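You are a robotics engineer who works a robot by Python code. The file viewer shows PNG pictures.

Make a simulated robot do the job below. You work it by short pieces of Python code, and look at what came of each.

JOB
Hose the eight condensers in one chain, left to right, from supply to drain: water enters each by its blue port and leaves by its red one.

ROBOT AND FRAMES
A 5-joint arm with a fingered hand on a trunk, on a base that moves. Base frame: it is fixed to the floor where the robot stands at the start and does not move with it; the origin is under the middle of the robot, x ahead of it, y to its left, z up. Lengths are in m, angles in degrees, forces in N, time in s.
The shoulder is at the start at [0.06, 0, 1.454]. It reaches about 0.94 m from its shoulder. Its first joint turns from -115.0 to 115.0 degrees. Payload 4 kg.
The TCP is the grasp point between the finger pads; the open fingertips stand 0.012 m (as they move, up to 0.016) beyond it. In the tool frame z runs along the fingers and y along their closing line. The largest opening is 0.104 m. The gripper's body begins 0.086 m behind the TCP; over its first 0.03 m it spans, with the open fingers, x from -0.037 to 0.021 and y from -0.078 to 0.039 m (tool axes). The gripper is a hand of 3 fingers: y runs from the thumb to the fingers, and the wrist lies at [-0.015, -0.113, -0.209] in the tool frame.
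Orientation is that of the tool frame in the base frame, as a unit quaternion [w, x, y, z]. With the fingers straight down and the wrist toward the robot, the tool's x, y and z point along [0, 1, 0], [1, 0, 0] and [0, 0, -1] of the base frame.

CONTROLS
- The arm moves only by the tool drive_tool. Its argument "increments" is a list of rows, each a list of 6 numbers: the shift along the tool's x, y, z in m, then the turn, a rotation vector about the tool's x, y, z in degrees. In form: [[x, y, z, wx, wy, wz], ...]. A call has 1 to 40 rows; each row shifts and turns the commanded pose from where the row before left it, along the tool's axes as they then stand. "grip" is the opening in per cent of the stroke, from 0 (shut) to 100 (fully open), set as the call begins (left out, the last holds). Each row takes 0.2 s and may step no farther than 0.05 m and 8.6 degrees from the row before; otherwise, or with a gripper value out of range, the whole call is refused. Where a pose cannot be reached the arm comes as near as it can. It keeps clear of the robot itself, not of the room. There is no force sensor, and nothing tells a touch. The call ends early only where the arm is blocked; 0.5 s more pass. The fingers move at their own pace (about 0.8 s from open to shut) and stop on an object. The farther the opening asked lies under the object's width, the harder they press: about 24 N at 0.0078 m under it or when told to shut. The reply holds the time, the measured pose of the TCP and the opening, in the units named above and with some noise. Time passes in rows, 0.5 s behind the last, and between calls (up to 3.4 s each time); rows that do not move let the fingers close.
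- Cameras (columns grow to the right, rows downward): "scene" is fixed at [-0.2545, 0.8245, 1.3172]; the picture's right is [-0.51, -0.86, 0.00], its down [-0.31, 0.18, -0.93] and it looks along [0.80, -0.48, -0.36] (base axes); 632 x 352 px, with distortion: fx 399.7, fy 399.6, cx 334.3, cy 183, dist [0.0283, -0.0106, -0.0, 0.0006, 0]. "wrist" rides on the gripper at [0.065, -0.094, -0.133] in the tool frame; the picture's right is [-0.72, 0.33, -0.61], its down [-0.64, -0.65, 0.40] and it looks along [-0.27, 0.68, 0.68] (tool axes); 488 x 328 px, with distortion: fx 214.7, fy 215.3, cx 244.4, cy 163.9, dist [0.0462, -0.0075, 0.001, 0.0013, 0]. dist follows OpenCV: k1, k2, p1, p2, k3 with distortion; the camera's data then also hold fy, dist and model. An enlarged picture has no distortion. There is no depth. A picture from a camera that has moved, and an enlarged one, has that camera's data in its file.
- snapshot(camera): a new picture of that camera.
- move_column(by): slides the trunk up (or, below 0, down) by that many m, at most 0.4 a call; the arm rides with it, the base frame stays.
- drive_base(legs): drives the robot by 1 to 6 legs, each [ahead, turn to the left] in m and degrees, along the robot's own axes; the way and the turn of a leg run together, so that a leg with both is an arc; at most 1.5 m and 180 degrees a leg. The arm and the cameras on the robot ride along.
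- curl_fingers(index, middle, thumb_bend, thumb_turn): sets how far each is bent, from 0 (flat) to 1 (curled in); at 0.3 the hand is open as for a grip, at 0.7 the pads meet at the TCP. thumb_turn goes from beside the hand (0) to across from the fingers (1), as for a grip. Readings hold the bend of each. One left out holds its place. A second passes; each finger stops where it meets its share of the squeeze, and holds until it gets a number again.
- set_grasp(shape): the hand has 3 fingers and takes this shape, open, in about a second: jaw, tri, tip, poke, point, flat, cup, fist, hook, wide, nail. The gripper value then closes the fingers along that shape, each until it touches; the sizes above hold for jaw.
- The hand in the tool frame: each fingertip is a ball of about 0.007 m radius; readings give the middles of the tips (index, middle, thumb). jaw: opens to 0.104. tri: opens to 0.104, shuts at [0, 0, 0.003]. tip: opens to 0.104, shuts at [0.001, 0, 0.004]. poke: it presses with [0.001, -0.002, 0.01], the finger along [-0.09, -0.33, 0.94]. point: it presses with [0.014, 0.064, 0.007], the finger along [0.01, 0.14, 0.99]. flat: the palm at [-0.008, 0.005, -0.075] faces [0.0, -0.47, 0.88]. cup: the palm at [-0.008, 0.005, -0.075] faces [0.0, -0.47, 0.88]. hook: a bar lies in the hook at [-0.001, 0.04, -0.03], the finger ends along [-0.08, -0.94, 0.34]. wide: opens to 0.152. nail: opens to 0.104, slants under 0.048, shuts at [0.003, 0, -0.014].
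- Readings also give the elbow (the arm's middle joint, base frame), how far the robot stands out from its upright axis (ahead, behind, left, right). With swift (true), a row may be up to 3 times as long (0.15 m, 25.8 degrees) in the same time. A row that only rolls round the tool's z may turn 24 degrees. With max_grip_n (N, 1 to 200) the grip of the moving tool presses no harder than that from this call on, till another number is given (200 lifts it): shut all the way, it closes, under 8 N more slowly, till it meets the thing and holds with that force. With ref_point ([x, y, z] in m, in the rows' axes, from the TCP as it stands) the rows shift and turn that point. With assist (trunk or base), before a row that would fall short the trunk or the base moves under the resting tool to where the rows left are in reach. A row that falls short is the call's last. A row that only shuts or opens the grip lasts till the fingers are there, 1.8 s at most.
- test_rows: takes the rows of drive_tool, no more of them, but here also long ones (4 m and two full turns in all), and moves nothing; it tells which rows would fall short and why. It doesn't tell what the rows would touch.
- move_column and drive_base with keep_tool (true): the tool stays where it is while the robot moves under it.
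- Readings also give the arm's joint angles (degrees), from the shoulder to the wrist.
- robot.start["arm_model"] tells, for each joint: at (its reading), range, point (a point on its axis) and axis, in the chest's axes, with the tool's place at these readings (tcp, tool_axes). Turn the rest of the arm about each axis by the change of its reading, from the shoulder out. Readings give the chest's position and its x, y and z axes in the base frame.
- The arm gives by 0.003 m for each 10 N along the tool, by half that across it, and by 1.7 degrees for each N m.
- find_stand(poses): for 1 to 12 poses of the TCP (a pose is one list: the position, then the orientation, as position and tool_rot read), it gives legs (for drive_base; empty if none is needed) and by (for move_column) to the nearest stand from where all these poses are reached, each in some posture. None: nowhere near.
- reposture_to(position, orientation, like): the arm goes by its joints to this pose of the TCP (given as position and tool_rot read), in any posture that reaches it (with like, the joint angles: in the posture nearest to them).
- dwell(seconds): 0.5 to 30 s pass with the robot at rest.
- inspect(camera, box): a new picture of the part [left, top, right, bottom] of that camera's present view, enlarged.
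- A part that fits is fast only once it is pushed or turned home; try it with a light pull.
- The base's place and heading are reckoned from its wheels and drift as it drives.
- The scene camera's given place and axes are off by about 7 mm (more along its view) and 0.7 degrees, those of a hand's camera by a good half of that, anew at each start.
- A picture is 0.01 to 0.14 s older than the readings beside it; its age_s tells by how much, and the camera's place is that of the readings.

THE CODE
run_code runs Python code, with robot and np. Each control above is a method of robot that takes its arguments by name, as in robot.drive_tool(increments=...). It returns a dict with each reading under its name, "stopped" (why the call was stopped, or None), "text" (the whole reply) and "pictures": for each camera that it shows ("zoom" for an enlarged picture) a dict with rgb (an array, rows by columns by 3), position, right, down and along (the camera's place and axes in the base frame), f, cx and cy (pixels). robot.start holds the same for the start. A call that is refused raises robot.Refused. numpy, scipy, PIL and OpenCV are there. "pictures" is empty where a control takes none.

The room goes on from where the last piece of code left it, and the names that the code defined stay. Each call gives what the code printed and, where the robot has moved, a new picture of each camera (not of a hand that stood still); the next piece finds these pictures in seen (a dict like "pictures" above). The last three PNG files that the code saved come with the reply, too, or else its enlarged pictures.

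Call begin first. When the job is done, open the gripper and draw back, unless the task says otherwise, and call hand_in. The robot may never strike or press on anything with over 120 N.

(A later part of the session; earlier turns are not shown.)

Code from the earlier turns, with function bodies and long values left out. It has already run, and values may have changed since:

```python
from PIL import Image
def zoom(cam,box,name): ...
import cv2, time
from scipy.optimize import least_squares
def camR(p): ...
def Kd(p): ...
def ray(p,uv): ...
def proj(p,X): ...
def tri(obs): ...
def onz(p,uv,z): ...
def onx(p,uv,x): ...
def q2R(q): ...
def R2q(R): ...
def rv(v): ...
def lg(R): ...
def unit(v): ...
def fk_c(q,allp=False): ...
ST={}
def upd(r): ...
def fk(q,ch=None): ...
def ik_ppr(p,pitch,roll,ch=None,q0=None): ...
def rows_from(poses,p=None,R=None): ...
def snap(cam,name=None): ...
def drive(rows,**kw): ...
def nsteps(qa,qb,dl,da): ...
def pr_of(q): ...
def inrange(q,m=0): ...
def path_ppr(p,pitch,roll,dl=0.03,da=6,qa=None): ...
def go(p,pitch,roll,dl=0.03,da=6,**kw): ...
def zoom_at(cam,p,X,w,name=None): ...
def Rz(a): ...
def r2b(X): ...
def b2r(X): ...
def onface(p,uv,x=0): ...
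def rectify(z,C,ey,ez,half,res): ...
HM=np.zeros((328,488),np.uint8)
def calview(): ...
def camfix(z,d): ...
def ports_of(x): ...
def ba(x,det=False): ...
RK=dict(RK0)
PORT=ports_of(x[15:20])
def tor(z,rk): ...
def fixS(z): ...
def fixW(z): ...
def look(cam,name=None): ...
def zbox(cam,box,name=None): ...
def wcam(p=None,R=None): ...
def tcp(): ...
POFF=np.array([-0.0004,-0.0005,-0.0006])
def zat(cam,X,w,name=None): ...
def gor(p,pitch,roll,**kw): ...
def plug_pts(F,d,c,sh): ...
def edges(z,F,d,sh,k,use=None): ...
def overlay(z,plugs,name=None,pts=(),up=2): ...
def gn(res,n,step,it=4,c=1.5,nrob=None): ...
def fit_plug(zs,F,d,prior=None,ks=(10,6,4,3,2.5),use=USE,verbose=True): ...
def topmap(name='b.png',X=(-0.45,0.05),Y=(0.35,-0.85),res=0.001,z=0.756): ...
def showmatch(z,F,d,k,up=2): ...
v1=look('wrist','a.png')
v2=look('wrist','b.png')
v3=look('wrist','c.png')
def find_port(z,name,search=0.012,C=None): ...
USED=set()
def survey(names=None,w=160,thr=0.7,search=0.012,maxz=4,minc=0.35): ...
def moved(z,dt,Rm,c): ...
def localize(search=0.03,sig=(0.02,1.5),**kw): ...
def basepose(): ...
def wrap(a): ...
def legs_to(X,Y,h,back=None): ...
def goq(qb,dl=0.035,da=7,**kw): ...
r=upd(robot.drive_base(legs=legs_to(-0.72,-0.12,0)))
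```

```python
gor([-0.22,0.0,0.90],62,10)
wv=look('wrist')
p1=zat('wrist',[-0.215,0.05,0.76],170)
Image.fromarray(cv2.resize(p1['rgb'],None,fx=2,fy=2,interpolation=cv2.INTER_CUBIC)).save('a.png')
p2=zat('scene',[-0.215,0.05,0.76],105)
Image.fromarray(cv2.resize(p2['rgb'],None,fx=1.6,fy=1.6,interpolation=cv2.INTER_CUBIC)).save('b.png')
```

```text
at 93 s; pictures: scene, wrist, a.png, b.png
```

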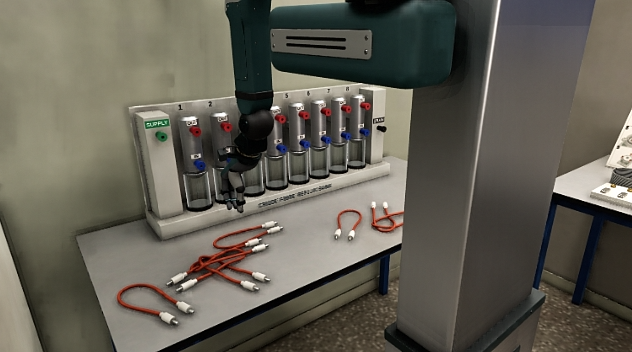

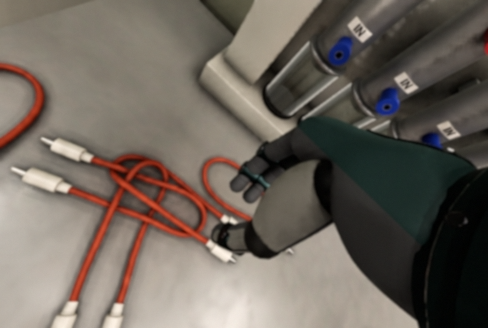

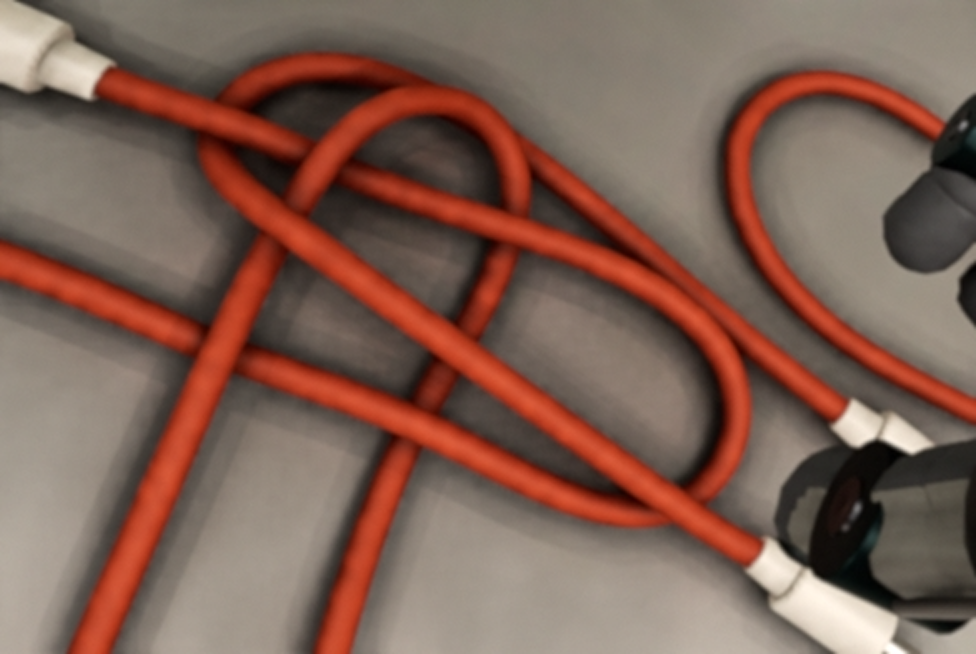

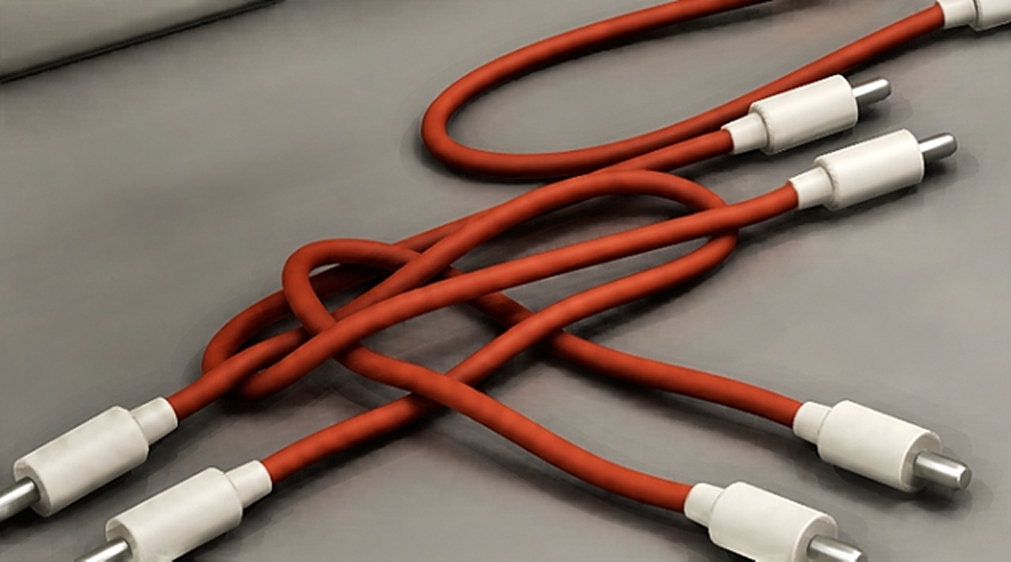

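```python
def CH(): return b2r(ST['cp']+POFF),Rz(RK['yaw']).T@ST['cR']
def fkr(q,ch=None): return fk(q,ch or CH())
def tcp(): return fkr(ST['q'])
def dirv(yaw,pitch=0): return np.array([np.cos(np.radians(yaw))*np.cos(np.radians(pitch)),np.sin(np.radians(yaw))*np.cos(np.radians(pitch)),np.sin(np.radians(pitch))])
def yaw_of(d): return float(np.degrees(np.arctan2(d[1],d[0])))
def seed(p,pitch,roll,ch=None):
    q,e=ik_ppr(np.array(p),pitch,roll,ch or CH()); return q
def solve(resf,q0):
    s=least_squares(resf,q0,xtol=1e-10,gtol=1e-12,ftol=1e-12,max_nfev=100); return s.x,float(np.abs(s.fun).max())
def q_grasp(P,d,alpha=None,beta=None,roll0=0,pitch0=53,ch=None):
    ch=ch or CH()
    def f(q):
        p,R=fk(q,ch); return np.r_[(p-P)*1000,57.3*(R[:,1]@d),(np.degrees(np.arcsin(R[:,2]@d))-alpha) if alpha is not None else (np.degrees(np.arcsin(-R[2,1]))-beta)]
    q,e=solve(f,seed(P,pitch0,roll0,ch)); p,R=fk(q,ch)
    return q,dict(err=round(e,3),alpha=round(float(np.degrees(np.arcsin(R[:,2]@d))),1),beta=round(float(np.degrees(np.arcsin(-R[2,1]))),1),sgn=int(np.sign(R[:,0]@d)),ok=inrange(q,0.5))
def q_plug(Ft,dt,F,d,q0,ch=None):
    ch=ch or CH()
    def f(q):
        p,R=fk(q,ch); return np.r_[(p+R@Ft-F)*1000,57.3*(R@dt-d)]
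    return solve(f,q0)
def path_to(qb,dl=0.03,da=6,qa=None,pt=np.zeros(3)):
    "tool point pt straight, pitch and roll even"
    qa=ST['q'] if qa is None else qa; ch=CH(); pa,Ra=fk(qa,ch); pb,Rb=fk(qb,ch); pa=pa+Ra@pt; pb=pb+Rb@pt
    (pia,ra),(pib,rb)=pr_of(qa),pr_of(qb)
    n=max(1,int(np.ceil(max(np.linalg.norm(pb-pa)/dl,(np.hypot(pib-pia,abs(rb-ra)+abs(qb[0]-qa[0])))/da)))); qs=[];q=qa
    for t in np.linspace(0,1,n+1)[1:]:
        def f(q):
            p,R=fk(q,ch); pi,ro=pr_of(q); return np.r_[(p+R@pt-pa-(pb-pa)*t)*1000,pi-pia-(pib-pia)*t,ro-ra-(rb-ra)*t]
        q,e=solve(f,q+(qb-qa)/n); assert e<0.05 and inrange(q),('path',t,q,e); qs.append(q)
    return qs
def run(qs,**kw):
    r=drive(rows_from([fk(x) for x in qs],*fk(ST['q'])),**kw)
    e=np.linalg.norm(fk(qs[-1])[0]-fk(ST['q'])[0])
    if e>0.004: print('OFF by',round(e,4),r['text'][:300])
    return r
def mv(qb,dl=0.03,da=6,pt=np.zeros(3),**kw): return run(path_to(qb,dl,da,pt=pt),**kw)
def q_shift(q,dp):
    p,R=fkr(q); pi,ro=pr_of(q); qn,e=ik_ppr(p+np.array(dp),pi,ro,CH(),q0=q); assert e<1e-4,'unreachable'; return qn
def shift(dp,**kw): return mv(q_shift(ST['q'],dp),**kw)
def grip(g,**kw): return upd(robot.drive_tool(increments=[[0]*6],grip=g,**kw))
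TZ=0.750
def table_plug(C,yaw,name=None,w=82,flat=True):
    z=zat('wrist',[C[0],C[1],TZ+0.008],w); d=dirv(yaw); F=np.array([C[0],C[1],TZ+0.008])+d*0.0135
    pr=(lambda F,d:[(F[2]-TZ-0.008)/0.0002,d[2]/0.005])
    F,d=fit_plug([z],F,d,prior=pr,ks=(30,20,12,8,5,3))
    if name: overlay(z,[(F,d)],name,up=1)
    print('plug centre',F-d*0.0135,'yaw',round(yaw_of(d),1)); return F,d,z
C=np.array([-0.148,-0.145,0.758]); d=dirv(-88)
qg,inf=q_grasp(C+[0,0,0.004],d,beta=0); print(qg,inf)
p,R=fkr(qg); qv=q_shift(qg,-0.05*R[:,0]+[0,0,0.06]); mv(qv,grip=27)
F,d,z=table_plug(C,-88,'a.png')
```

```text
[  8.1037 107.6445  62.6004 -27.5943  -9.1891] {'err': 0.0, 'alpha': 5.6, 'beta': 0.0, 'sgn': -1, 'ok': True}
fit n [47] inl 45 sd [0.08 0.07 0.18 0.18 0.27]
plug centre [-0.1507 -0.1453  0.7576] yaw -95.0
at 95 s; pictures: scene, wrist, a.png
```

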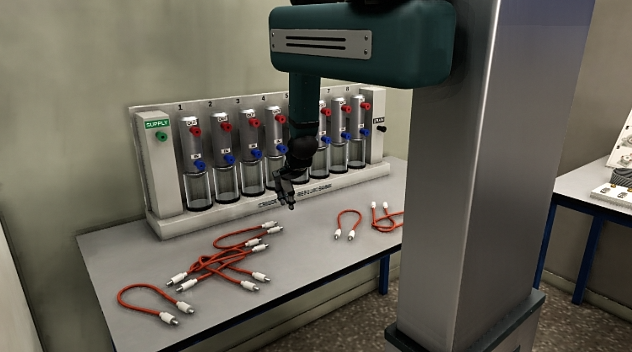

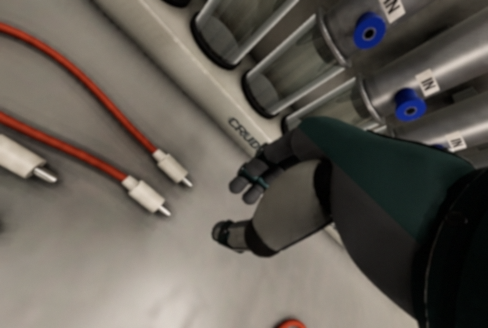

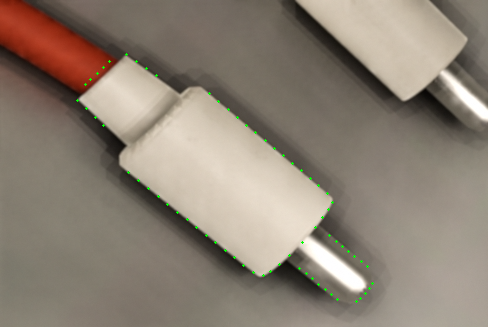

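```python
TIPS=np.array([[0.0059,0.0149,0.0044],[-0.0111,0.0155,0.0038],[0.0005,-0.0160,0.0028]])
def plan_grasp(F,d,alpha=None,beta=None,roll0=0,pitch0=53,s=-0.0145,clear=0.0007,ch=None):
    C=F+d*s; P=C+[0,0,0.004]
    for _ in range(3):
        q,inf=q_grasp(P,d,alpha,beta,roll0,pitch0,ch); p,R=fk(q,ch or CH()); T=p+TIPS@R.T
        m=(T[0]+T[1])/2; mid=(m+T[2])/2; l=unit(np.cross([0,0,1],d))
        P=P+d*((C-m)@d)+l*((C-mid)@l)+np.array([0,0,TZ+0.007+clear-T[:,2].min()])
    inf['tip_h']=((T[:,2]-C[2])*1000).round(1); return q,inf
def tips(): 
    p,R=tcp(); return p+np.array(ST['r']['fingertips'])@R.T
def pick(qg,g=27,lift=0.03,force=24):
    mv(q_shift(qg,[0,0,0.04]),grip=g); mv(q_shift(qg,[0,0,0.008]),dl=0.012); mv(qg,dl=0.004)
    print('at grasp err',(tcp()[0]-fkr(qg)[0])*1000,'tips z',tips()[:,2]-TZ)
    r=grip(0,max_grip_n=force); print('gap',r['finger_gap'],r['fingertips'],r['bend'])
    if lift:
        r=shift([0,0,lift],dl=0.008); print('gap',r['finger_gap'],r['fingertips'])
qg,inf=plan_grasp(F,d,beta=0); print(qg,inf)
pick(qg)
p,R=tcp(); za=zat('wrist',p,120,'a.png'); zb=zat('scene',p,105,'b.png')
```

```text
[  8.3762 107.556   63.1216 -27.6699  -0.7116] {'err': 0.0, 'alpha': 0.3, 'beta': 0.0, 'sgn': -1, 'ok': True, 'tip_h': array([0.1, 0.8, 1.7])}
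OFF by 0.0042 clock: 98.2
position: [0.7408, 0.4578, 0.766]
tool_rot: [0.006, 0.69, 0.724, 0.0]
finger_gap: 0.0267
shape: jaw
bend: [0.59, 0.6, 0.6, 1.0]
fingertips: [[0.0067, 0.0213, 0.0039], [-0.0105, 0.0194, 0.0026], [-0.0002, -0.0216, 0.0031]]
joint angles: [8.5, 107.3, 0.0, 63.2, 0.0, -27.9, -0.8]
elbow: [0.
at grasp err [ 3.0467 -1.4887  2.4903] tips z [0.011  0.0124 0.0115]
gap 0.0079 [[0.0068, 0.0079, 0.0028], [-0.0117, 0.0107, 0.0027], [-0.0027, -0.0132, 0.0028]] [0.7, 0.67, 0.65, 1.0]
gap 0.0002 [[0.0056, 0.0043, 0.0044], [-0.0108, 0.0042, 0.0039], [-0.001, -0.0063, 0.003]]
at 101 s; pictures: scene, wrist, a.png, b.png
```

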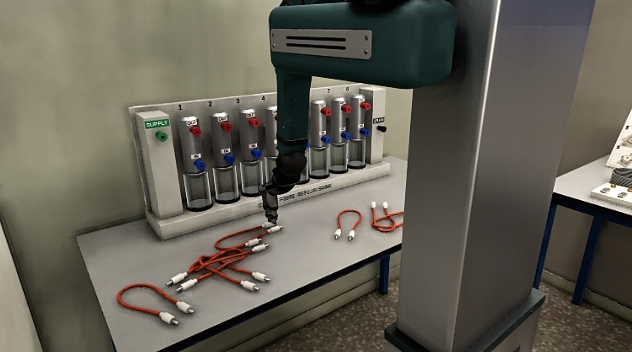

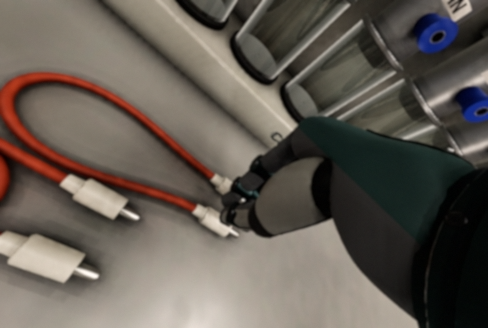

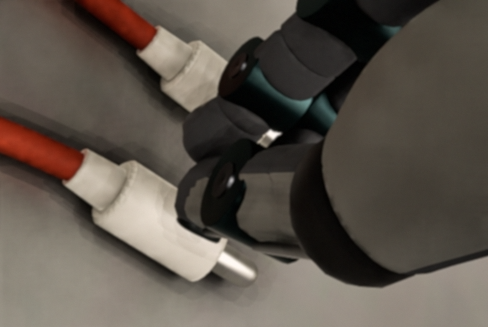

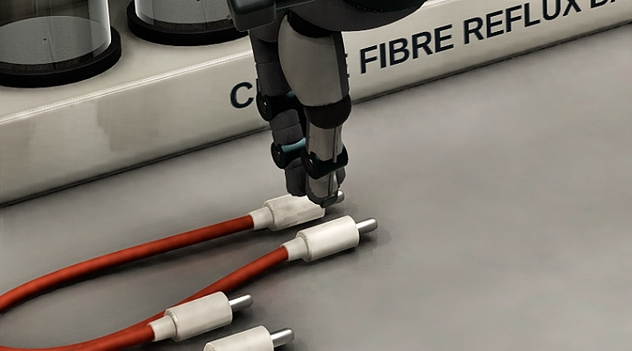

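```python
grip(27)
def errq(qt): return ((tcp()[0]-fkr(qt)[0])*1000).round(1), ((b2r(ST['p'])-fkr(qt)[0])*1000).round(1), (ST['q']-qt).round(1)
qt=q_shift(qg,[-0.03,-0.08,0.04]); mv(qt); print(errq(qt))
for i in range(2): upd(robot.dwell(seconds=0.5)); print('dwell',errq(qt))
for dp in [(0,0,-0.01),(0,0,-0.01),(0.003,0,0),(-0.003,0,0),(0,0.003,0),(0,-0.003,0),(0,0,0.002),(0,0,-0.002)]:
    qn=q_shift(qt,dp); drive(rows_from([fk(qn)],*fk(qt))); qt=qn; print(dp,errq(qt))
print('probe')
for i in range(12):
    qn=q_shift(qt,(0,0,-0.008 if i==0 else -0.0015)); drive(rows_from([fk(qn)],*fk(qt))); qt=qn; print(round(fkr(qt)[0][2],4),errq(qt),np.array(ST['r']['fingertips'])[:,1:].ravel())
    if tcp()[0][2]-fkr(qt)[0][2]>0.003: break
shift([0,0,0.03]);
```

```text
(array([-2.6, -2.1,  0.7]), array([-2.3, -1.6,  1.4]), array([ 0.3, -0.2,  0.6, -0.5, -0.3]))
dwell (array([-2.6, -2.1,  0.7]), array([-2.3, -1.5,  1.3]), array([ 0.3, -0.2,  0.6, -0.5, -0.3]))
dwell (array([-2.6, -2.1,  0.7]), array([-2.3, -1.5,  1.3]), array([ 0.3, -0.2,  0.6, -0.5, -0.3]))
(0, 0, -0.01) (array([-2.1, -1.3,  0.8]), array([-1.2, -1.8,  0.5]), array([ 0.2, -0.2,  0.6, -0.3, -0.2]))
(0, 0, -0.01) (array([-0.7, -1.7,  0.9]), array([ 0.6, -2.3,  0.4]), array([ 0.2, -0.2,  0.3, -0.1, -0.2]))
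(0.003, 0, 0) (array([-0.8, -2.5,  0.6]), array([-0.7, -3.3, -0.2]), array([ 0.3, -0.1,  0.2, -0.2, -0.2]))
(-0.003, 0, 0) (array([-0.8, -2.6,  0.6]), array([ 0.1, -2.4,  0.5]), array([ 0.3, -0.1,  0.2, -0.2, -0.3]))
(0, 0.003, 0) (array([-0.6, -2. ,  0.4]), array([-0.4, -1.8, -0.1]), array([ 0.2, -0.1,  0.2, -0.2, -0.4]))
(0, -0.003, 0) (array([-0.8, -2.6, -0.1]), array([-0.3, -2.1,  0.9]), array([ 0.3, -0. ,  0. , -0. , -0.3]))
(0, 0, 0.002) (array([-1.2, -2.4, -0. ]), array([-0.3, -2.2,  0.9]), array([ 0.3, -0. ,  0.1, -0.1, -0.2]))
(0, 0, -0.002) (array([-0.3, -2.7, -0.8]), array([ 0.7, -2.6, -1.5]), array([ 0.3,  0.2, -0.3, -0. , -0.2]))
probe
0.774 (array([-1.2, -1.5,  0. ]), array([-0.7, -1.2,  0.3]), array([ 0.2, -0. ,  0.2, -0.2, -0.2])) [ 0.0211  0.0046  0.0213  0.0042 -0.0224  0.0026]
0.7725 (array([-1.6, -2.3, -0.6]), array([-0.4, -1.8,  0.5]), array([ 0.3,  0.1,  0.1, -0.2, -0.2])) [ 0.0211  0.0046  0.0213  0.0042 -0.0224  0.0026]
0.7709 (array([-1.5, -2.4, -0.1]), array([ 0.3, -1.7, -0.4]), array([ 0.3, -0. ,  0.2, -0.2, -0.2])) [ 0.0211  0.0046  0.0213  0.0042 -0.0224  0.0026]
0.7694 (array([-0. , -1.9, -0.2]), array([-0.6, -1.6, -0. ]), array([ 0.2,  0.1, -0.1, -0.1, -0.2])) [ 0.0211  0.0046  0.0213  0.0042 -0.0224  0.0026]
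0.7678 (array([ 0.1, -1.9,  0.3]), array([ 1.9, -2. , -0.4]), array([ 0.2, -0. ,  0. , -0.1, -0.2])) [ 0.0211  0.0046  0.0213  0.0042 -0.0224  0.0026]
0.7664 (array([-0.2, -1.8, -0.2]), array([ 0.9, -1.3, -0.3]), array([ 0.2,  0.1, -0.1, -0.1, -0.2])) [ 0.0211  0.0046  0.0213  0.0042 -0.0224  0.0026]
0.7649 (array([-0.1, -1.9,  0.3]), array([ 0.4, -2.5, -0.4]), array([ 0.2, -0. ,  0. , -0.1, -0.2])) [ 0.0211  0.0046  0.0213  0.0042 -0.0224  0.0026]
0.7634 (array([-0.8, -1.7, -0.4]), array([ 1.4, -1.7, -0.5]), array([ 0.2,  0.1, -0. , -0. , -0.2])) [ 0.0211  0.0046  0.0213  0.0042 -0.0224  0.0026]
0.7619 (array([ 0.6, -2.1,  0.1]), array([ 0.1, -1.4, -0.5]), array([ 0.2,  0.1, -0.2,  0. , -0.2])) [ 0.0211  0.0046  0.0213  0.0042 -0.0224  0.0026]
0.7605 (array([-0.5, -1.8,  0.3]), array([ 1.8, -2. ,  1.2]), array([ 0.2, -0. ,  0.1, -0.2, -0.2])) [ 0.0197  0.0037  0.0213  0.0042 -0.0222  0.0018]
0.7586 (array([-0.5, -0.9,  1.9]), array([1.2, 0.1, 2.7]), array([ 0.1, -0.3,  0.6, -0.5, -0.1])) [ 0.0201  0.0038  0.0213  0.0042 -0.0216  0.0035]
0.7574 (array([ 0.2, -1. ,  3.3]), array([ 1.6, -0.1,  3.7]), array([ 0.1, -0.7,  0.8, -0. ,  0. ])) [ 0.0208  0.004   0.0213  0.0042 -0.0216  0.0035]
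OFF by 0.0047 clock: 117.8
position: [0.7207, 0.3717, 0.7865]
tool_rot: [0.004, 0.748, 0.663, -0.003]
finger_gap: 0.0267
shape: jaw
bend: [0.59, 0.59, 0.6, 1.0]
fingertips: [[0.006, 0.0208, 0.004], [-0.0103, 0.0213, 0.0042], [0.0001, -0.0216, 0.0035]]
joint angles: [18.0, 102.1, 0.0, 73.2, 0.0, -32.4, -0.9]
elbow
at 118 s; pictures: scene, wrist
```

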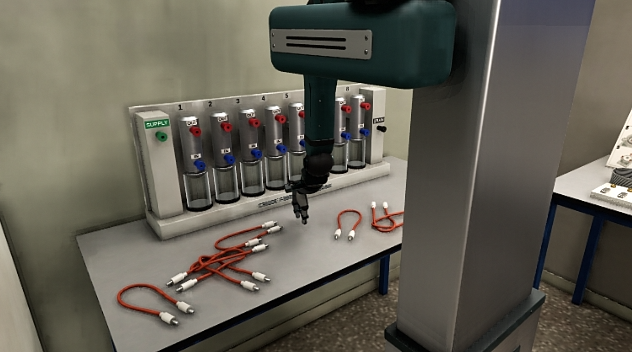

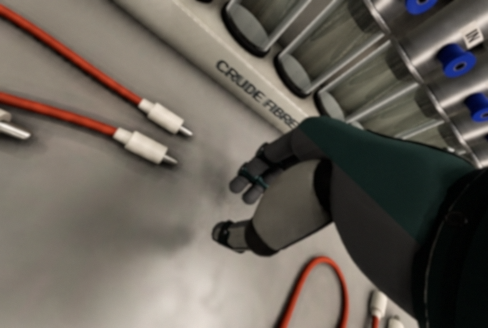

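```python
TZ=0.7495
def fkb(q):
    p,R=fk(q); return p+POFF,R
CMD={}
def sync(q=None):
    q=ST['q'] if q is None else q; p,R=fkb(q)
    r=upd(robot.reposture_to(position=[float(x) for x in p],orientation=R2q(R),like=[float(x) for x in (q[0],q[1],0,q[2],0,q[3],q[4])]))
    CMD.update(q=np.array(q),cp=ST['cp'].copy()); return r
def run(qs,**kw):
    for i in range(0,len(qs),40):
        c=qs[i:i+40]; r=upd(robot.drive_tool(increments=rows_from([fk(x) for x in c],*fk(CMD['q'])),**kw)); CMD['q']=np.array(c[-1])
        if r.get('stopped') or 'short' in r['text']: print('!!',r['text']); raise RuntimeError('stopped')
        if abs(ST['cp'][2]-CMD['cp'][2])>0.002:
            print('trunk moved',ST['cp'][2]-CMD['cp'][2]); p,R=fk(CMD['q'],(np.r_[ST['cp'][:2],CMD['cp'][2]],ST['cR'])); CMD['q']=ik_ppr(p,*pr_of(CMD['q']),q0=CMD['q'])[0]; CMD['cp']=ST['cp'].copy()
    e=np.linalg.norm(fk(CMD['q'])[0]-fk(ST['q'])[0])
    if e>0.004: print('OFF by',(fkr(ST['q'])[0]-fkr(CMD['q'])[0]).round(4))
    return r
def mv(qb,dl=0.03,da=6,pt=np.zeros(3),**kw): return run(path_to(qb,dl,da,qa=CMD['q'],pt=pt),**kw)
def shift(dp,**kw): return mv(q_shift(CMD['q'],dp),**kw)
def goq(qb,dl=0.035,da=7,**kw):
    qa=CMD['q']; assert inrange(qb),qb; n=nsteps(qa,qb,dl,da); return run([qa+(qb-qa)*t for t in np.linspace(0,1,n+1)[1:]],**kw)
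def gor(p,pitch,roll,**kw):
    q,e=ik_ppr(np.array(p,float),pitch,roll,CH()); assert e<1e-4,'unreachable'; return mv(q,**kw)
r=sync(q_shift(ST['q'],[0,0,0.04])); print(r['text']); print(errq(CMD['q']))
for dp in [(0,0.1,0),(0,-0.1,0),(-0.08,0,0),(0.08,0,0),(0,0,0.06),(0,0,-0.06),(0,0,-0.01),(0,0,-0.003),(0.001,0,0),(0.001,0,0),(-0.001,0,0),(-0.001,0,0),(0,0.001,0),(0,0.001,0),(0,-0.001,0),(0,-0.001,0)]:
    shift(dp); print(dp,errq(CMD['q']))
```

```text
clock: 118.7
position: [0.7222, 0.3705, 0.8269]
tool_rot: [0.004, 0.748, 0.663, -0.003]
finger_gap: 0.0267
shape: jaw
bend: [0.59, 0.59, 0.6, 1.0]
fingertips: [[0.006, 0.0208, 0.004], [-0.0103, 0.0213, 0.0042], [0.0001, -0.0216, 0.0035]]
joint angles: [18.1, 94.8, 0.0, 82.2, 0.0, -34.1, -1.0]
elbow: [0.5528, 0.3778, 1.388]
trunk travel left (down, up): [-0.967, 0.023]
robot x, y, heading: [0.1598, 0.4155, 10.3]
stands out: [0.6, 0.286, 0.326, 0.326]
chest position: [0.1605, 0.4125, 1.4548]
chest axes: [[0.9834, 0.1815, -0.0001], [-0.1815, 0.9834, 0.0], [0.0001, 0.0, 1.0]]
(array([ 0.4, -1.1,  0.2]), array([ 1.5, -0.8, -0.1]), array([ 0.1, -0. , -0.1,  0.1, -0.1]))
(0, 0.1, 0) (array([ 1. , -1.9, -1.5]), array([ 1. , -0.3, -2. ]), array([ 0.2,  0.3, -0.5,  0.1, -0.4]))
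(0, -0.1, 0) (array([-0.3,  0.2, -2.2]), array([ 0.3,  0.7, -3.2]), array([ 0. ,  0.4, -0.4,  0. ,  0.2]))
(-0.08, 0, 0) (array([ 1.4, -0.4, -0. ]), array([ 2.2,  0.9, -1.2]), array([-0. ,  0.1, -0.2, -0.2, -0.1]))
(0.08, 0, 0) (array([ 1.7, -1.5,  1.9]), array([ 2.6, -1.6,  0.5]), array([ 0.1, -0.3, -0.1,  0.6, -0.1]))
(0, 0, 0.06) (array([ 1.7, -1.5,  1.6]), array([ 2.3, -1. ,  3. ]), array([ 0.1, -0.2, -0.1,  0.3, -0.1]))
(0, 0, -0.06) (array([ 3.1, -1. , -0.1]), array([ 3.2,  0.8, -0.4]), array([ 0. ,  0.1, -0.7,  0.7, -0.1]))
(0, 0, -0.01) (array([ 1.5, -1.5, -0.6]), array([ 2.8, -1.8, -0. ]), array([ 0.1,  0.1, -0.5,  0.6, -0.1]))
(0, 0, -0.003) (array([ 1.3, -1.4, -1. ]), array([ 2.6, -2.1,  1. ]), array([ 0.1,  0.2, -0.6,  0.6, -0.1]))
(0.001, 0, 0) (array([ 0.3, -1.4, -1. ]), array([ 1.8, -2.2,  1. ]), array([ 0.1,  0.1, -0.4,  0.5, -0.1]))
(0.001, 0, 0) (array([ 0.5, -0.9, -1.3]), array([ 3. , -1. ,  0.3]), array([ 0.1,  0.2, -0.5,  0.5, -0.1]))
(-0.001, 0, 0) (array([ 0.6, -2.5, -0.9]), array([ 3.1, -2.2,  1. ]), array([ 0.2,  0.1, -0.5,  0.6, -0.2]))
(-0.001, 0, 0) (array([ 1. , -2.4,  0.3]), array([ 2.2, -2.8,  1.2]), array([ 0.2, -0. , -0.3,  0.4, -0.2]))
(0, 0.001, 0) (array([ 0.7, -2.3,  0.2]), array([ 1.6, -1.7,  0.7]), array([ 0.2, -0. , -0.2,  0.4, -0.1]))
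(0, 0.001, 0) (array([ 0.3, -1.3, -1.1]), array([ 0.4, -0.4, -0.4]), array([ 0.1,  0.2, -0.4,  0.3,  0. ]))
(0, -0.001, 0) (array([ 0.6, -1.3, -0.9]), array([ 2.2, -1. , -0.9]), array([ 0.1,  0.2, -0.4,  0.3, -0.1]))
(0, -0.001, 0) (array([-0.1, -2. , -0.6]), array([ 1.3, -2.2,  1. ]), array([ 0.2,  0.1, -0.3,  0.4, -0.2]))
at 130 s; pictures: scene, wrist
```

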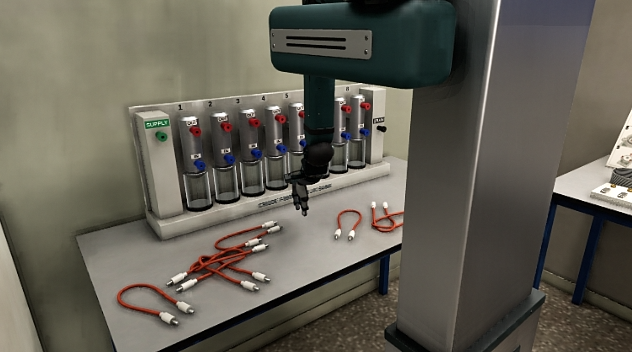

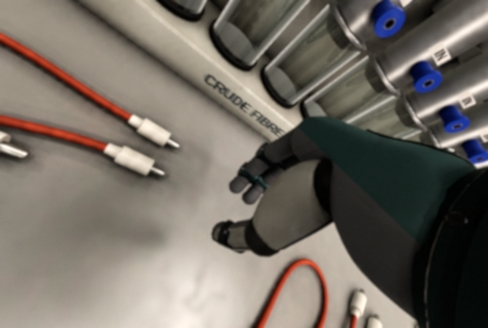

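```python
gor([-0.12,-0.2,0.96],45,45)
wv=look('wrist'); print({k:proj(wv,PORT[k])[0].round() for k in ['B2','B3','B4','R2','R3','R4']})
D_=[]
def meas():
    z=zat('wrist',PORT['B3'],100); uv,s=find_port(z,'B3',0.008); out=[]
    dist=(PORT['B3']-z['position'])@z['along']
    cands=[wcam(*fkr(CMD['q'],CH0)),wcam(*fkr(ST['q'],CH0)),wcam(*fkr(ST['q'])),wcam(b2r(ST['p']),Rz(RK['yaw']).T@ST['R']),z]
    for c in cands:
        zz=dict(z); zz.update({k:c[k] for k in('position','right','down','along')}); out+=list((proj(zz,PORT['B3'])[0]-uv)*dist/z['f']*1000)
    D_.append(out); return np.round(out,1),ST['cp']
CH0=CH()
print('cmd | fk(q) fixed chest | fk(q) | tcp reading | picture pose'); print(meas())
for dp in [(0,0.03,0),(0,-0.03,0),(-0.03,0,0),(0.03,0,0),(0,0,0.03),(0,0,-0.03),(0,0,-0.001),(0,0,-0.001),(0,0,0.001),(0,0,0.001),(0.001,0,0),(0.001,0,0),(-0.001,0,0),(-0.001,0,0),(0,0.001,0),(0,0.001,0),(0,-0.001,0),(0,-0.001,0),(0,0,0),(0,0,0)]:
    shift(dp); print(dp,meas())
print(np.std(D_,0).round(2))
```

```text
{'B2': array([ 71., 151.]), 'B3': array([173., 131.]), 'B4': array([245., 118.]), 'R2': array([-8., 26.]), 'R3': array([162.,  30.]), 'R4': array([263.,  31.])}
cmd | fk(q) fixed chest | fk(q) | tcp reading | picture pose
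(array([ 1.3, -1.8, -0.7, -1.2, -0.7, -1.2,  0.5, -1.4,  0.3,  0.1]), array([0.1588, 0.4134, 1.4542]))
(0, 0.03, 0) (array([ 0.5, -1.2, -0.9, -2.1, -0.6, -2.1,  1.2, -0.6, -0.3, -1.1]), array([0.1588, 0.414 , 1.4542]))
(0, -0.03, 0) (array([ 0.9, -2.6,  0.2, -1.4, -0.9, -1.8, -1.2, -0.2, -0.5,  0.6]), array([0.159 , 0.4117, 1.4534]))
(-0.03, 0, 0) (array([ 0.8, -3.5, -0.1, -1.7,  0.1, -1.6,  0.6, -0.7,  0.1, -1.3]), array([0.1594, 0.4137, 1.4537]))
(0.03, 0, 0) (array([-0.6, -2.6, -1.2, -1.9, -0.8, -2.2, -0.2, -0.6,  0. , -1.4]), array([0.1599, 0.4137, 1.4531]))
(0, 0, 0.03) (array([-0.5, -3. , -0. , -2.5,  0.5, -2.8,  0.7, -1. , -0.2, -0.8]), array([0.1598, 0.4139, 1.453 ]))
(0, 0, -0.03) (array([-1.2, -1.2, -1. , -2.2, -0.5, -2.6, -0.9, -2.1,  0.2, -1.4]), array([0.1599, 0.4137, 1.4531]))
(0, 0, -0.001) (array([-0.2, -1.6, -1.1, -2.9, -0.6, -3.3, -0.3,  0.3,  0.2, -1.3]), array([0.1594, 0.4138, 1.4531]))
(0, 0, -0.001) (array([-0.3, -1.5,  0.1, -2. ,  0.5, -2.5, -0.2, -0.4,  0. ,  1. ]), array([0.1595, 0.4138, 1.453 ]))
(0, 0, 0.001) (array([-0.3, -1.8, -0. , -2.2,  0.4, -2.7,  0.9, -1.1,  1.1,  0.6]), array([0.1596, 0.4138, 1.4531]))
(0, 0, 0.001) (array([ 0.2, -2.3, -0.7, -1.9, -0.3, -2.4,  0.7, -1.1,  0.1, -0.2]), array([0.1596, 0.4138, 1.4531]))
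(0.001, 0, 0) (array([ 0.5, -2.4, -0.6, -1.8, -0.2, -2.3,  0. , -1.5,  1.2, -1.5]), array([0.1596, 0.4138, 1.4531]))
(0.001, 0, 0) (array([ 1.7, -3.1, -0.8, -2.1, -0.5, -2.5, -0.1, -1.2,  0.2, -0.1]), array([0.1597, 0.4137, 1.4531]))
(-0.001, 0, 0) (array([ 1. , -2.8, -0.1, -2.9,  0.3, -3.4, -0.9, -1.5,  0.6,  0.2]), array([0.1596, 0.4137, 1.4531]))
(-0.001, 0, 0) (array([ 0.6, -2.6, -0.1, -2.1,  0.3, -2.6, -1.3, -1.7,  0. , -0.8]), array([0.1595, 0.4138, 1.4531]))
(0, 0.001, 0) (array([ 1.3, -3.8, -0.6, -1.5, -0.2, -1.9, -0.1, -0.7, -0.4, -0.4]), array([0.1596, 0.4138, 1.4531]))
(0, 0.001, 0) (array([ 0.8, -3.3, -0.1, -1.8,  0.3, -2.3,  0.4, -0.9,  0.4, -1.5]), array([0.1596, 0.4138, 1.4531]))
(0, -0.001, 0) (array([ 0.4, -2.7, -0.3, -1. ,  0.2, -1.4, -0. , -0.9,  0.1, -1.2]), array([0.1596, 0.4138, 1.4531]))
(0, -0.001, 0) (array([ 0.9, -2. , -1.1, -1.8, -0.7, -2.3, -0.7, -0.4,  0.9, -0.5]), array([0.1596, 0.4138, 1.453 ]))
(0, 0, 0) (array([ 1. , -2. , -1. , -1.8, -0.6, -2.2, -0.6, -0.4,  1. , -0.5]), array([0.1596, 0.4138, 1.4531]))
(0, 0, 0) (array([ 1. , -2. , -1. , -1.8, -0.7, -2.2, -0.7, -0.4,  1. , -0.5]), array([0.1596, 0.4137, 1.4531]))
[0.72 0.72 0.45 0.47 0.47 0.53 0.68 0.56 0.49 0.74]
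at 143 s; pictures: scene, wrist, 250_zoom.png, 252_zoom.png, 254_zoom.png
```

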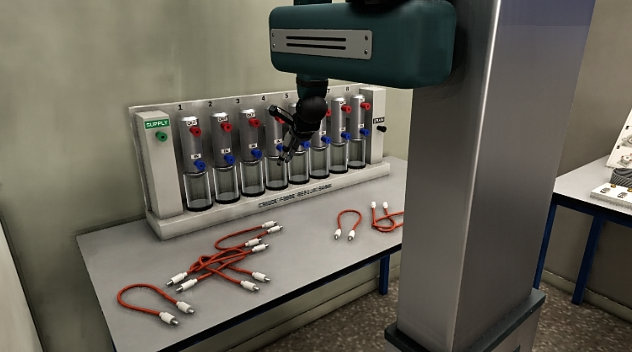

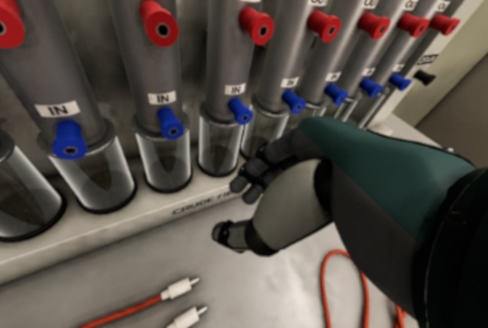

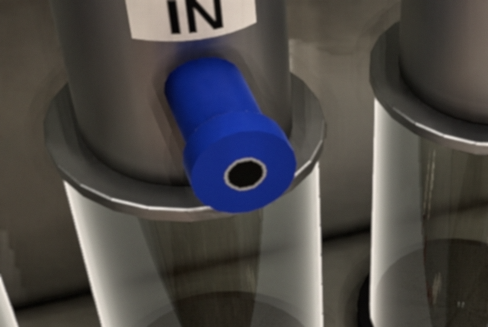

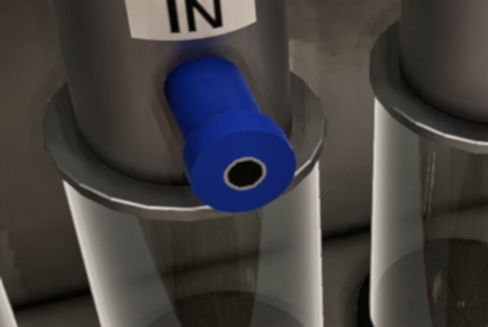

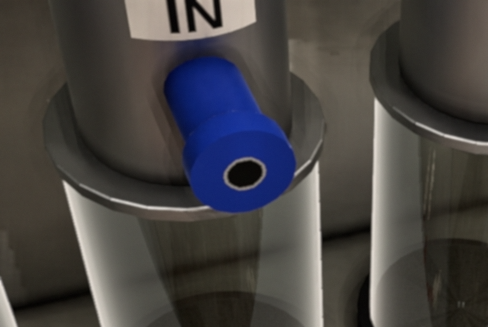

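```python
POFF=np.zeros(3)
def tcp():
    p,R=fkr(ST['q']); return (p+b2r(ST['p']))/2,R
def servo(qt,tol=0.0008,n=3,mask=(1,1,1),verbose=True):
    pt=fkr(qt)[0]
    for i in range(n):
        e=(pt-tcp()[0])*mask
        if np.linalg.norm(e)<tol: break
        shift(e*0.9)
    if verbose: print('servo err',((tcp()[0]-pt)*1000).round(1))
def pick(qg,g=27,lift=0.03,force=24,press=0.0012):
    mv(q_shift(qg,[0,0,0.04]),grip=g); q1=q_shift(qg,[0,0,0.02]); mv(q1,dl=0.012); servo(q1)
    shift([0,0,-0.016],dl=0.006); servo(q_shift(qg,[0,0,0.004]),tol=0.001,n=2); shift([0,0,-0.004-press],dl=0.003)
    if tcp()[0][2]-fkr(qg)[0][2]>0.0005: shift([0,0,-0.0015])
    print('at grasp err',((tcp()[0]-fkr(qg)[0])*1000).round(1),'tips z',tips()[:,2]-TZ)
    r=grip(0,max_grip_n=force); print('gap',r['finger_gap'],r['fingertips'],r['bend'],'tips z',tips()[:,2]-TZ)
    if lift:
        r=shift([0,0,lift],dl=0.008); print('gap',r['finger_gap'],r['fingertips'])
def hover(C,yaw,name='a.png',roll0=0,pitch0=53,g=27,alpha=None,beta=0):
    C=np.array([C[0],C[1],TZ+0.008]); qg,inf=q_grasp(C+[0,0,0.004],dirv(yaw),alpha=alpha,beta=beta,roll0=roll0,pitch0=pitch0); print(qg,inf)
    p,R=fkr(qg); qv=q_shift(qg,-0.05*R[:,0]+[0,0,0.065]); mv(qv,grip=g)
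    return table_plug(C,yaw,name)
F,d,z=hover([-0.1507,-0.1453],-95)
qg,inf=plan_grasp(F,d,beta=0,clear=0); print(qg,inf)
pick(qg,force=10,lift=0)
p,R=tcp(); za=zat('wrist',p,100,'b.png'); zb=zat('scene',p,105,'c.png')
```

```text
[  8.7526 107.3699  63.6313 -28.0065  -1.2223] {'err': 0.0, 'alpha': 0.7, 'beta': 0.0, 'sgn': -1, 'ok': True}
fit n [52] inl 45 sd [0.08 0.07 0.18 0.18 0.26]
plug centre [-0.1459 -0.1459  0.7574] yaw -89.8
[  7.9581 107.6381  62.3843 -27.211   -6.7179] {'err': 0.0, 'alpha': 4.1, 'beta': -0.0, 'sgn': -1, 'ok': True, 'tip_h': array([-0.9,  0.9,  1.1])}
servo err [ 0.8 -0.7 -0.3]
servo err [-0.7 -0.3 -0.1]
at grasp err [-0.2  0.4  0. ] tips z [0.0094 0.0122 0.0098]
gap 0.0099 [[0.0063, 0.0123, 0.0035], [-0.011, 0.0124, 0.0037], [-0.0001, -0.0144, 0.0031]] [0.66, 0.66, 0.66, 1.0] tips z [0.0078 0.0089 0.0086]
at 153 s; pictures: scene, wrist, a.png, b.png, c.png
```

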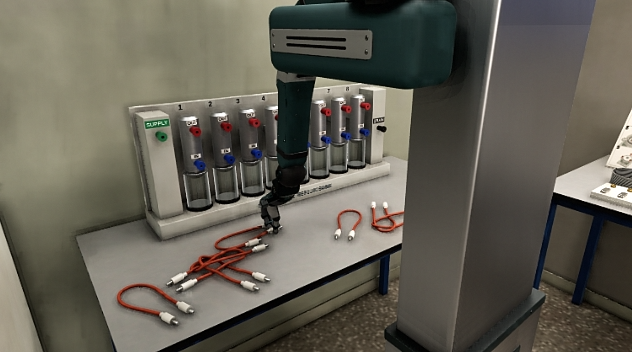

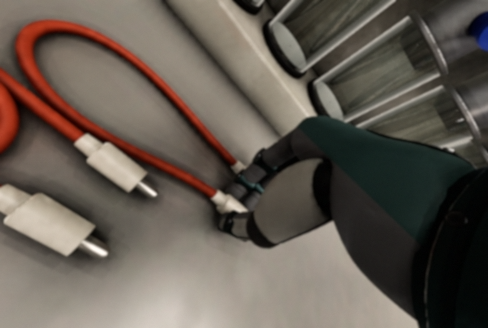

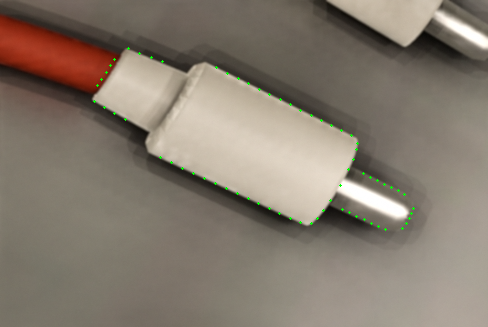

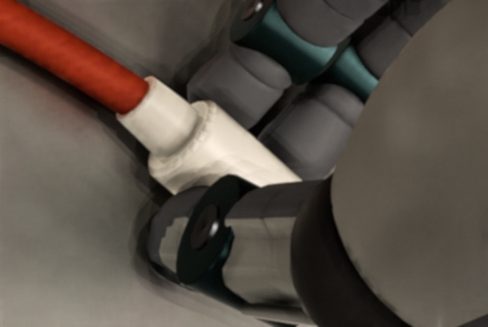

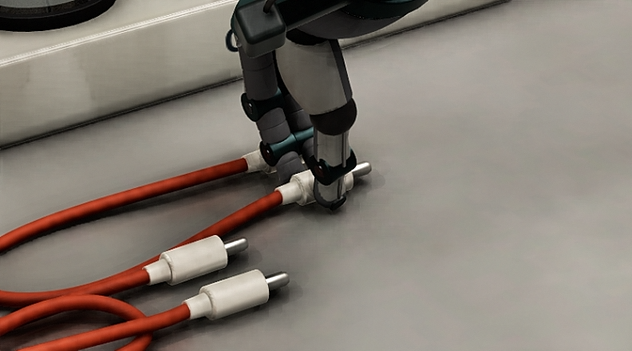

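```python
r=shift([0,0,0.04],dl=0.008); print(r['finger_gap'],r['fingertips'])
p,R=tcp(); za=zat('wrist',p,100,'a.png'); zb=zat('scene',p,105,'b.png')
r=upd(robot.dwell(seconds=5)); print(r['finger_gap'],r['fingertips'])
r=grip(0,max_grip_n=24); print(r['finger_gap'],r['fingertips'])
r=upd(robot.dwell(seconds=5)); print(r['finger_gap'],r['fingertips'])
zc=zat('wrist',p,100,'c.png')
```

```text
0.0101 [[0.0054, 0.0123, 0.0037], [-0.0112, 0.0123, 0.0036], [0.0003, -0.0126, 0.003]]
0.0088 [[0.0064, 0.0118, 0.0043], [-0.0112, 0.0123, 0.0036], [0.0003, -0.0126, 0.003]]
0.0078 [[0.0135, 0.0064, 0.002], [-0.0092, 0.013, 0.0042], [-0.0023, -0.012, 0.0034]]
0.0064 [[0.007, 0.0101, 0.0044], [-0.0115, 0.0121, 0.0042], [-0.0052, -0.011, 0.0035]]
at 165 s; pictures: scene, wrist, a.png, b.png, c.png
```

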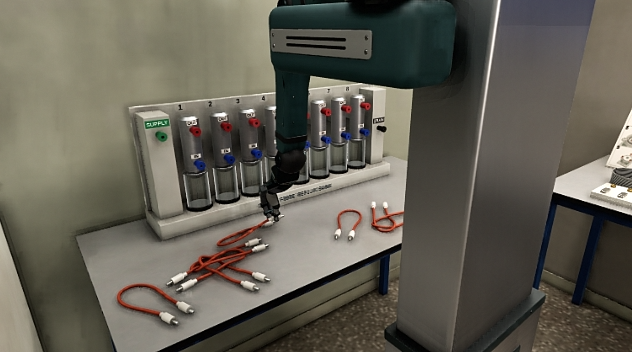

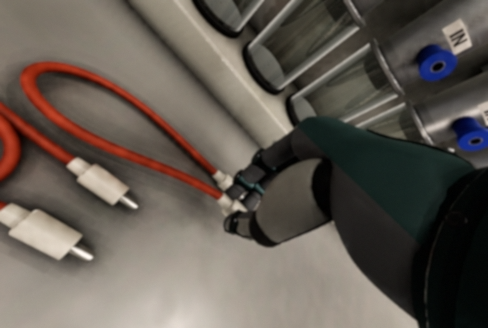

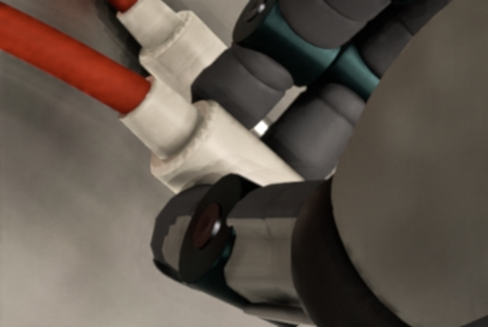

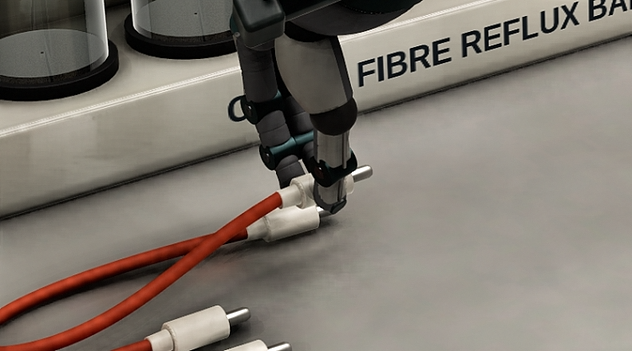

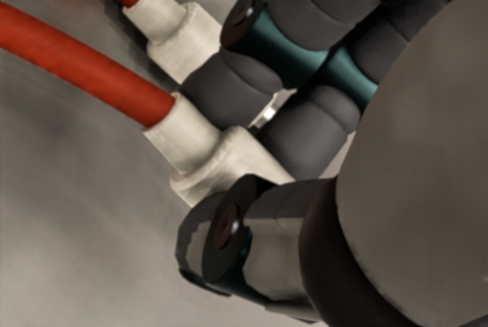

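```python
def tool_of(z):
    "tool pose that belongs to a (fixed) wrist picture"
    c=wcam(np.zeros(3),np.eye(3)); R=camR(z)@camR(c).T; return z['position']-R@c['position'],R
def intool(z):
    c=wcam(np.zeros(3),np.eye(3)); o=dict(z); o.update({k:c[k] for k in('position','right','down','along')}); return o
zt=intool(za)
pr=lambda F,d:[(F[1]-d[1]*0.0145+0.0005)/0.002,d[1]/0.05]
Ft,dt=fit_plug([zt],[-0.017,-0.0005,0.004],[-1,0,0.07],prior=pr,ks=(20,12,8,5,3),use=('body','col','end')); print(Ft-dt*0.0145,dt)
pp,RR=tool_of(za)
a=overlay(zt,[(Ft,dt)],pts=[[0.0054, 0.0123, 0.0037], [-0.0112, 0.0123, 0.0036], [0.0003, -0.0126, 0.003]])
b=overlay(zb,[(pp+RR@Ft,RR@dt)],pts=[pp+RR@np.array(t) for t in [[0.0054, 0.0123, 0.0037], [-0.0112, 0.0123, 0.0036], [0.0003, -0.0126, 0.003]]],up=4)
Image.fromarray(np.hstack([a[:,150:800],b[400:1056,950:1600]])).save('a.png')
```

```text
fit n [26] inl 26 sd [0.55 1.03 1.38 1.49 3.29]
[-0.0034  0.0003  0.006 ] [-0.9994 -0.0136  0.0326]
Traceback (most recent call last):
  File "code32", line 13, in <module>
    Image.fromarray(np.hstack([a[:,150:800],b[400:1056,950:1600]])).save('a.png')
                    ~~~~~~~~~^^^^^^^^^^^^^^^^^^^^^^^^^^^^^^^^^^^^^
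ValueError: all the input array dimensions except for the concatenation axis must match exactly, but along dimension 0, the array at index 0 has size 654 and the array at index 1 has size 656
at 165 s; pictures: none, as the robot has not moved
```

```python
def side(ims,name):
    h=max(i.shape[0] for i in ims); Image.fromarray(np.hstack([np.pad(i,((0,h-i.shape[0]),(0,4),(0,0))) for i in ims])).save(name)
side([a[:,150:800],b[400:1056,950:1600]],'a.png')
```

```text
at 165 s; pictures: a.png
```

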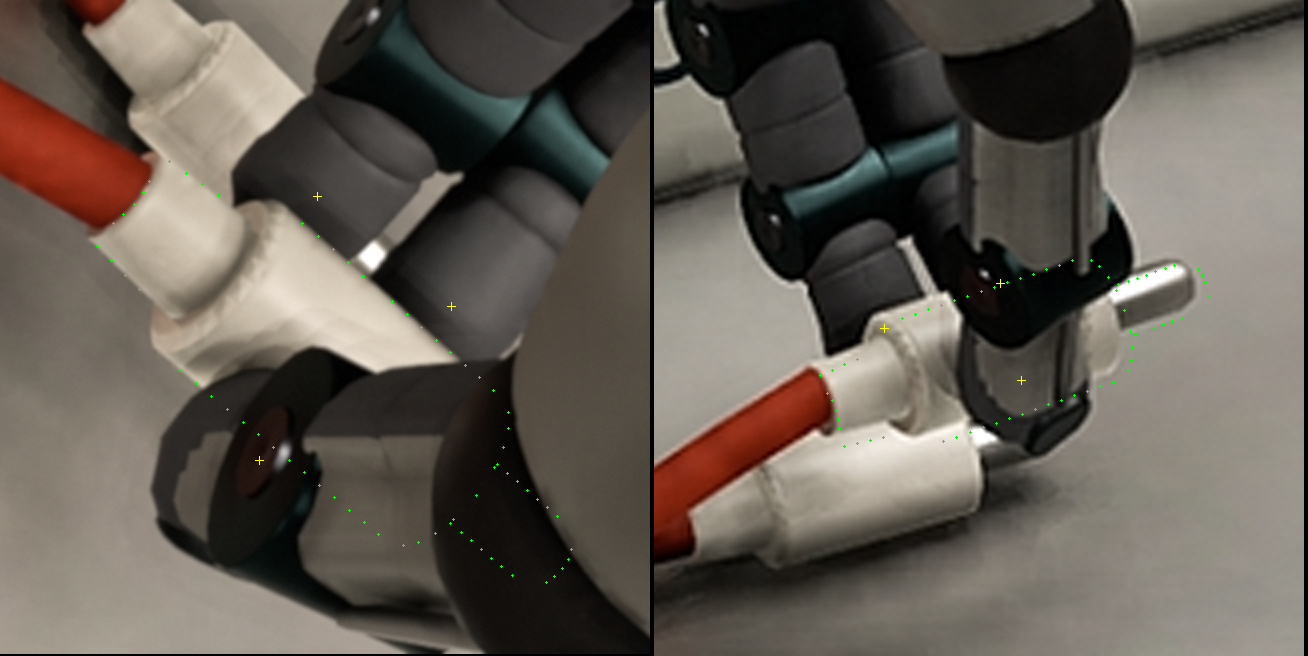

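```python
grip(0,max_grip_n=12)
gor([-0.15,-0.12,1.0],53,0,dl=0.02); look('scene','a.png')
r=gor([-0.14,0.0,1.2],53,0,dl=0.02); print(r['finger_gap'],r['fingertips'],ST['q'])
upd(robot.dwell(seconds=2))
z=zbox('scene',[100,50,400,250],'b.png')
```

```text
0.0 [[0.0058, 0.0051, 0.0034], [-0.0112, 0.004, 0.0035], [-0.0015, -0.0015, 0.0024]] [ -7.   36.  116.5  -9.6   0.1]
at 175 s; pictures: scene, wrist, a.png, b.png
```

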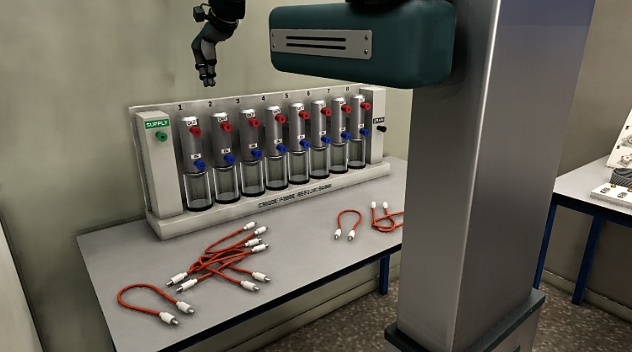

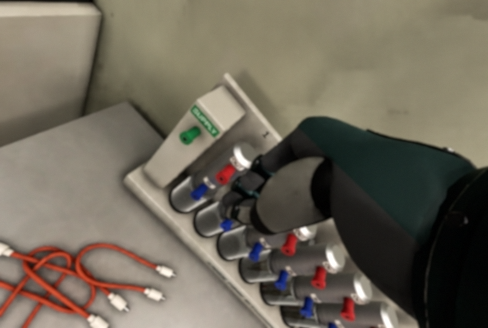

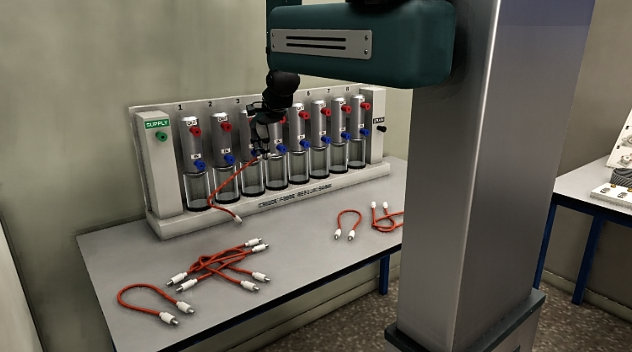

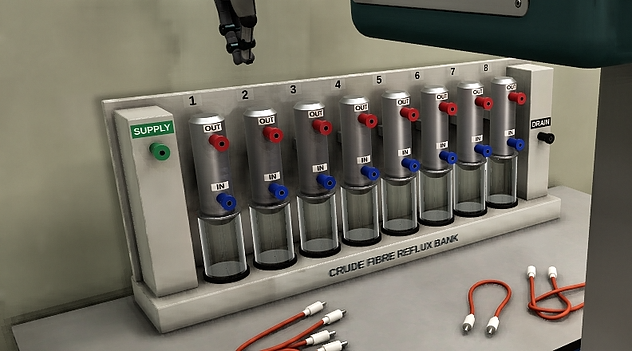

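```python
gor([-0.15,-0.2,0.86],55,0,grip=27)
wv=look('wrist','a.png')
tm=topmap('b.png',Y=(0.35,-0.25))
```

```text
at 178 s; pictures: scene, wrist, a.png, b.png
```

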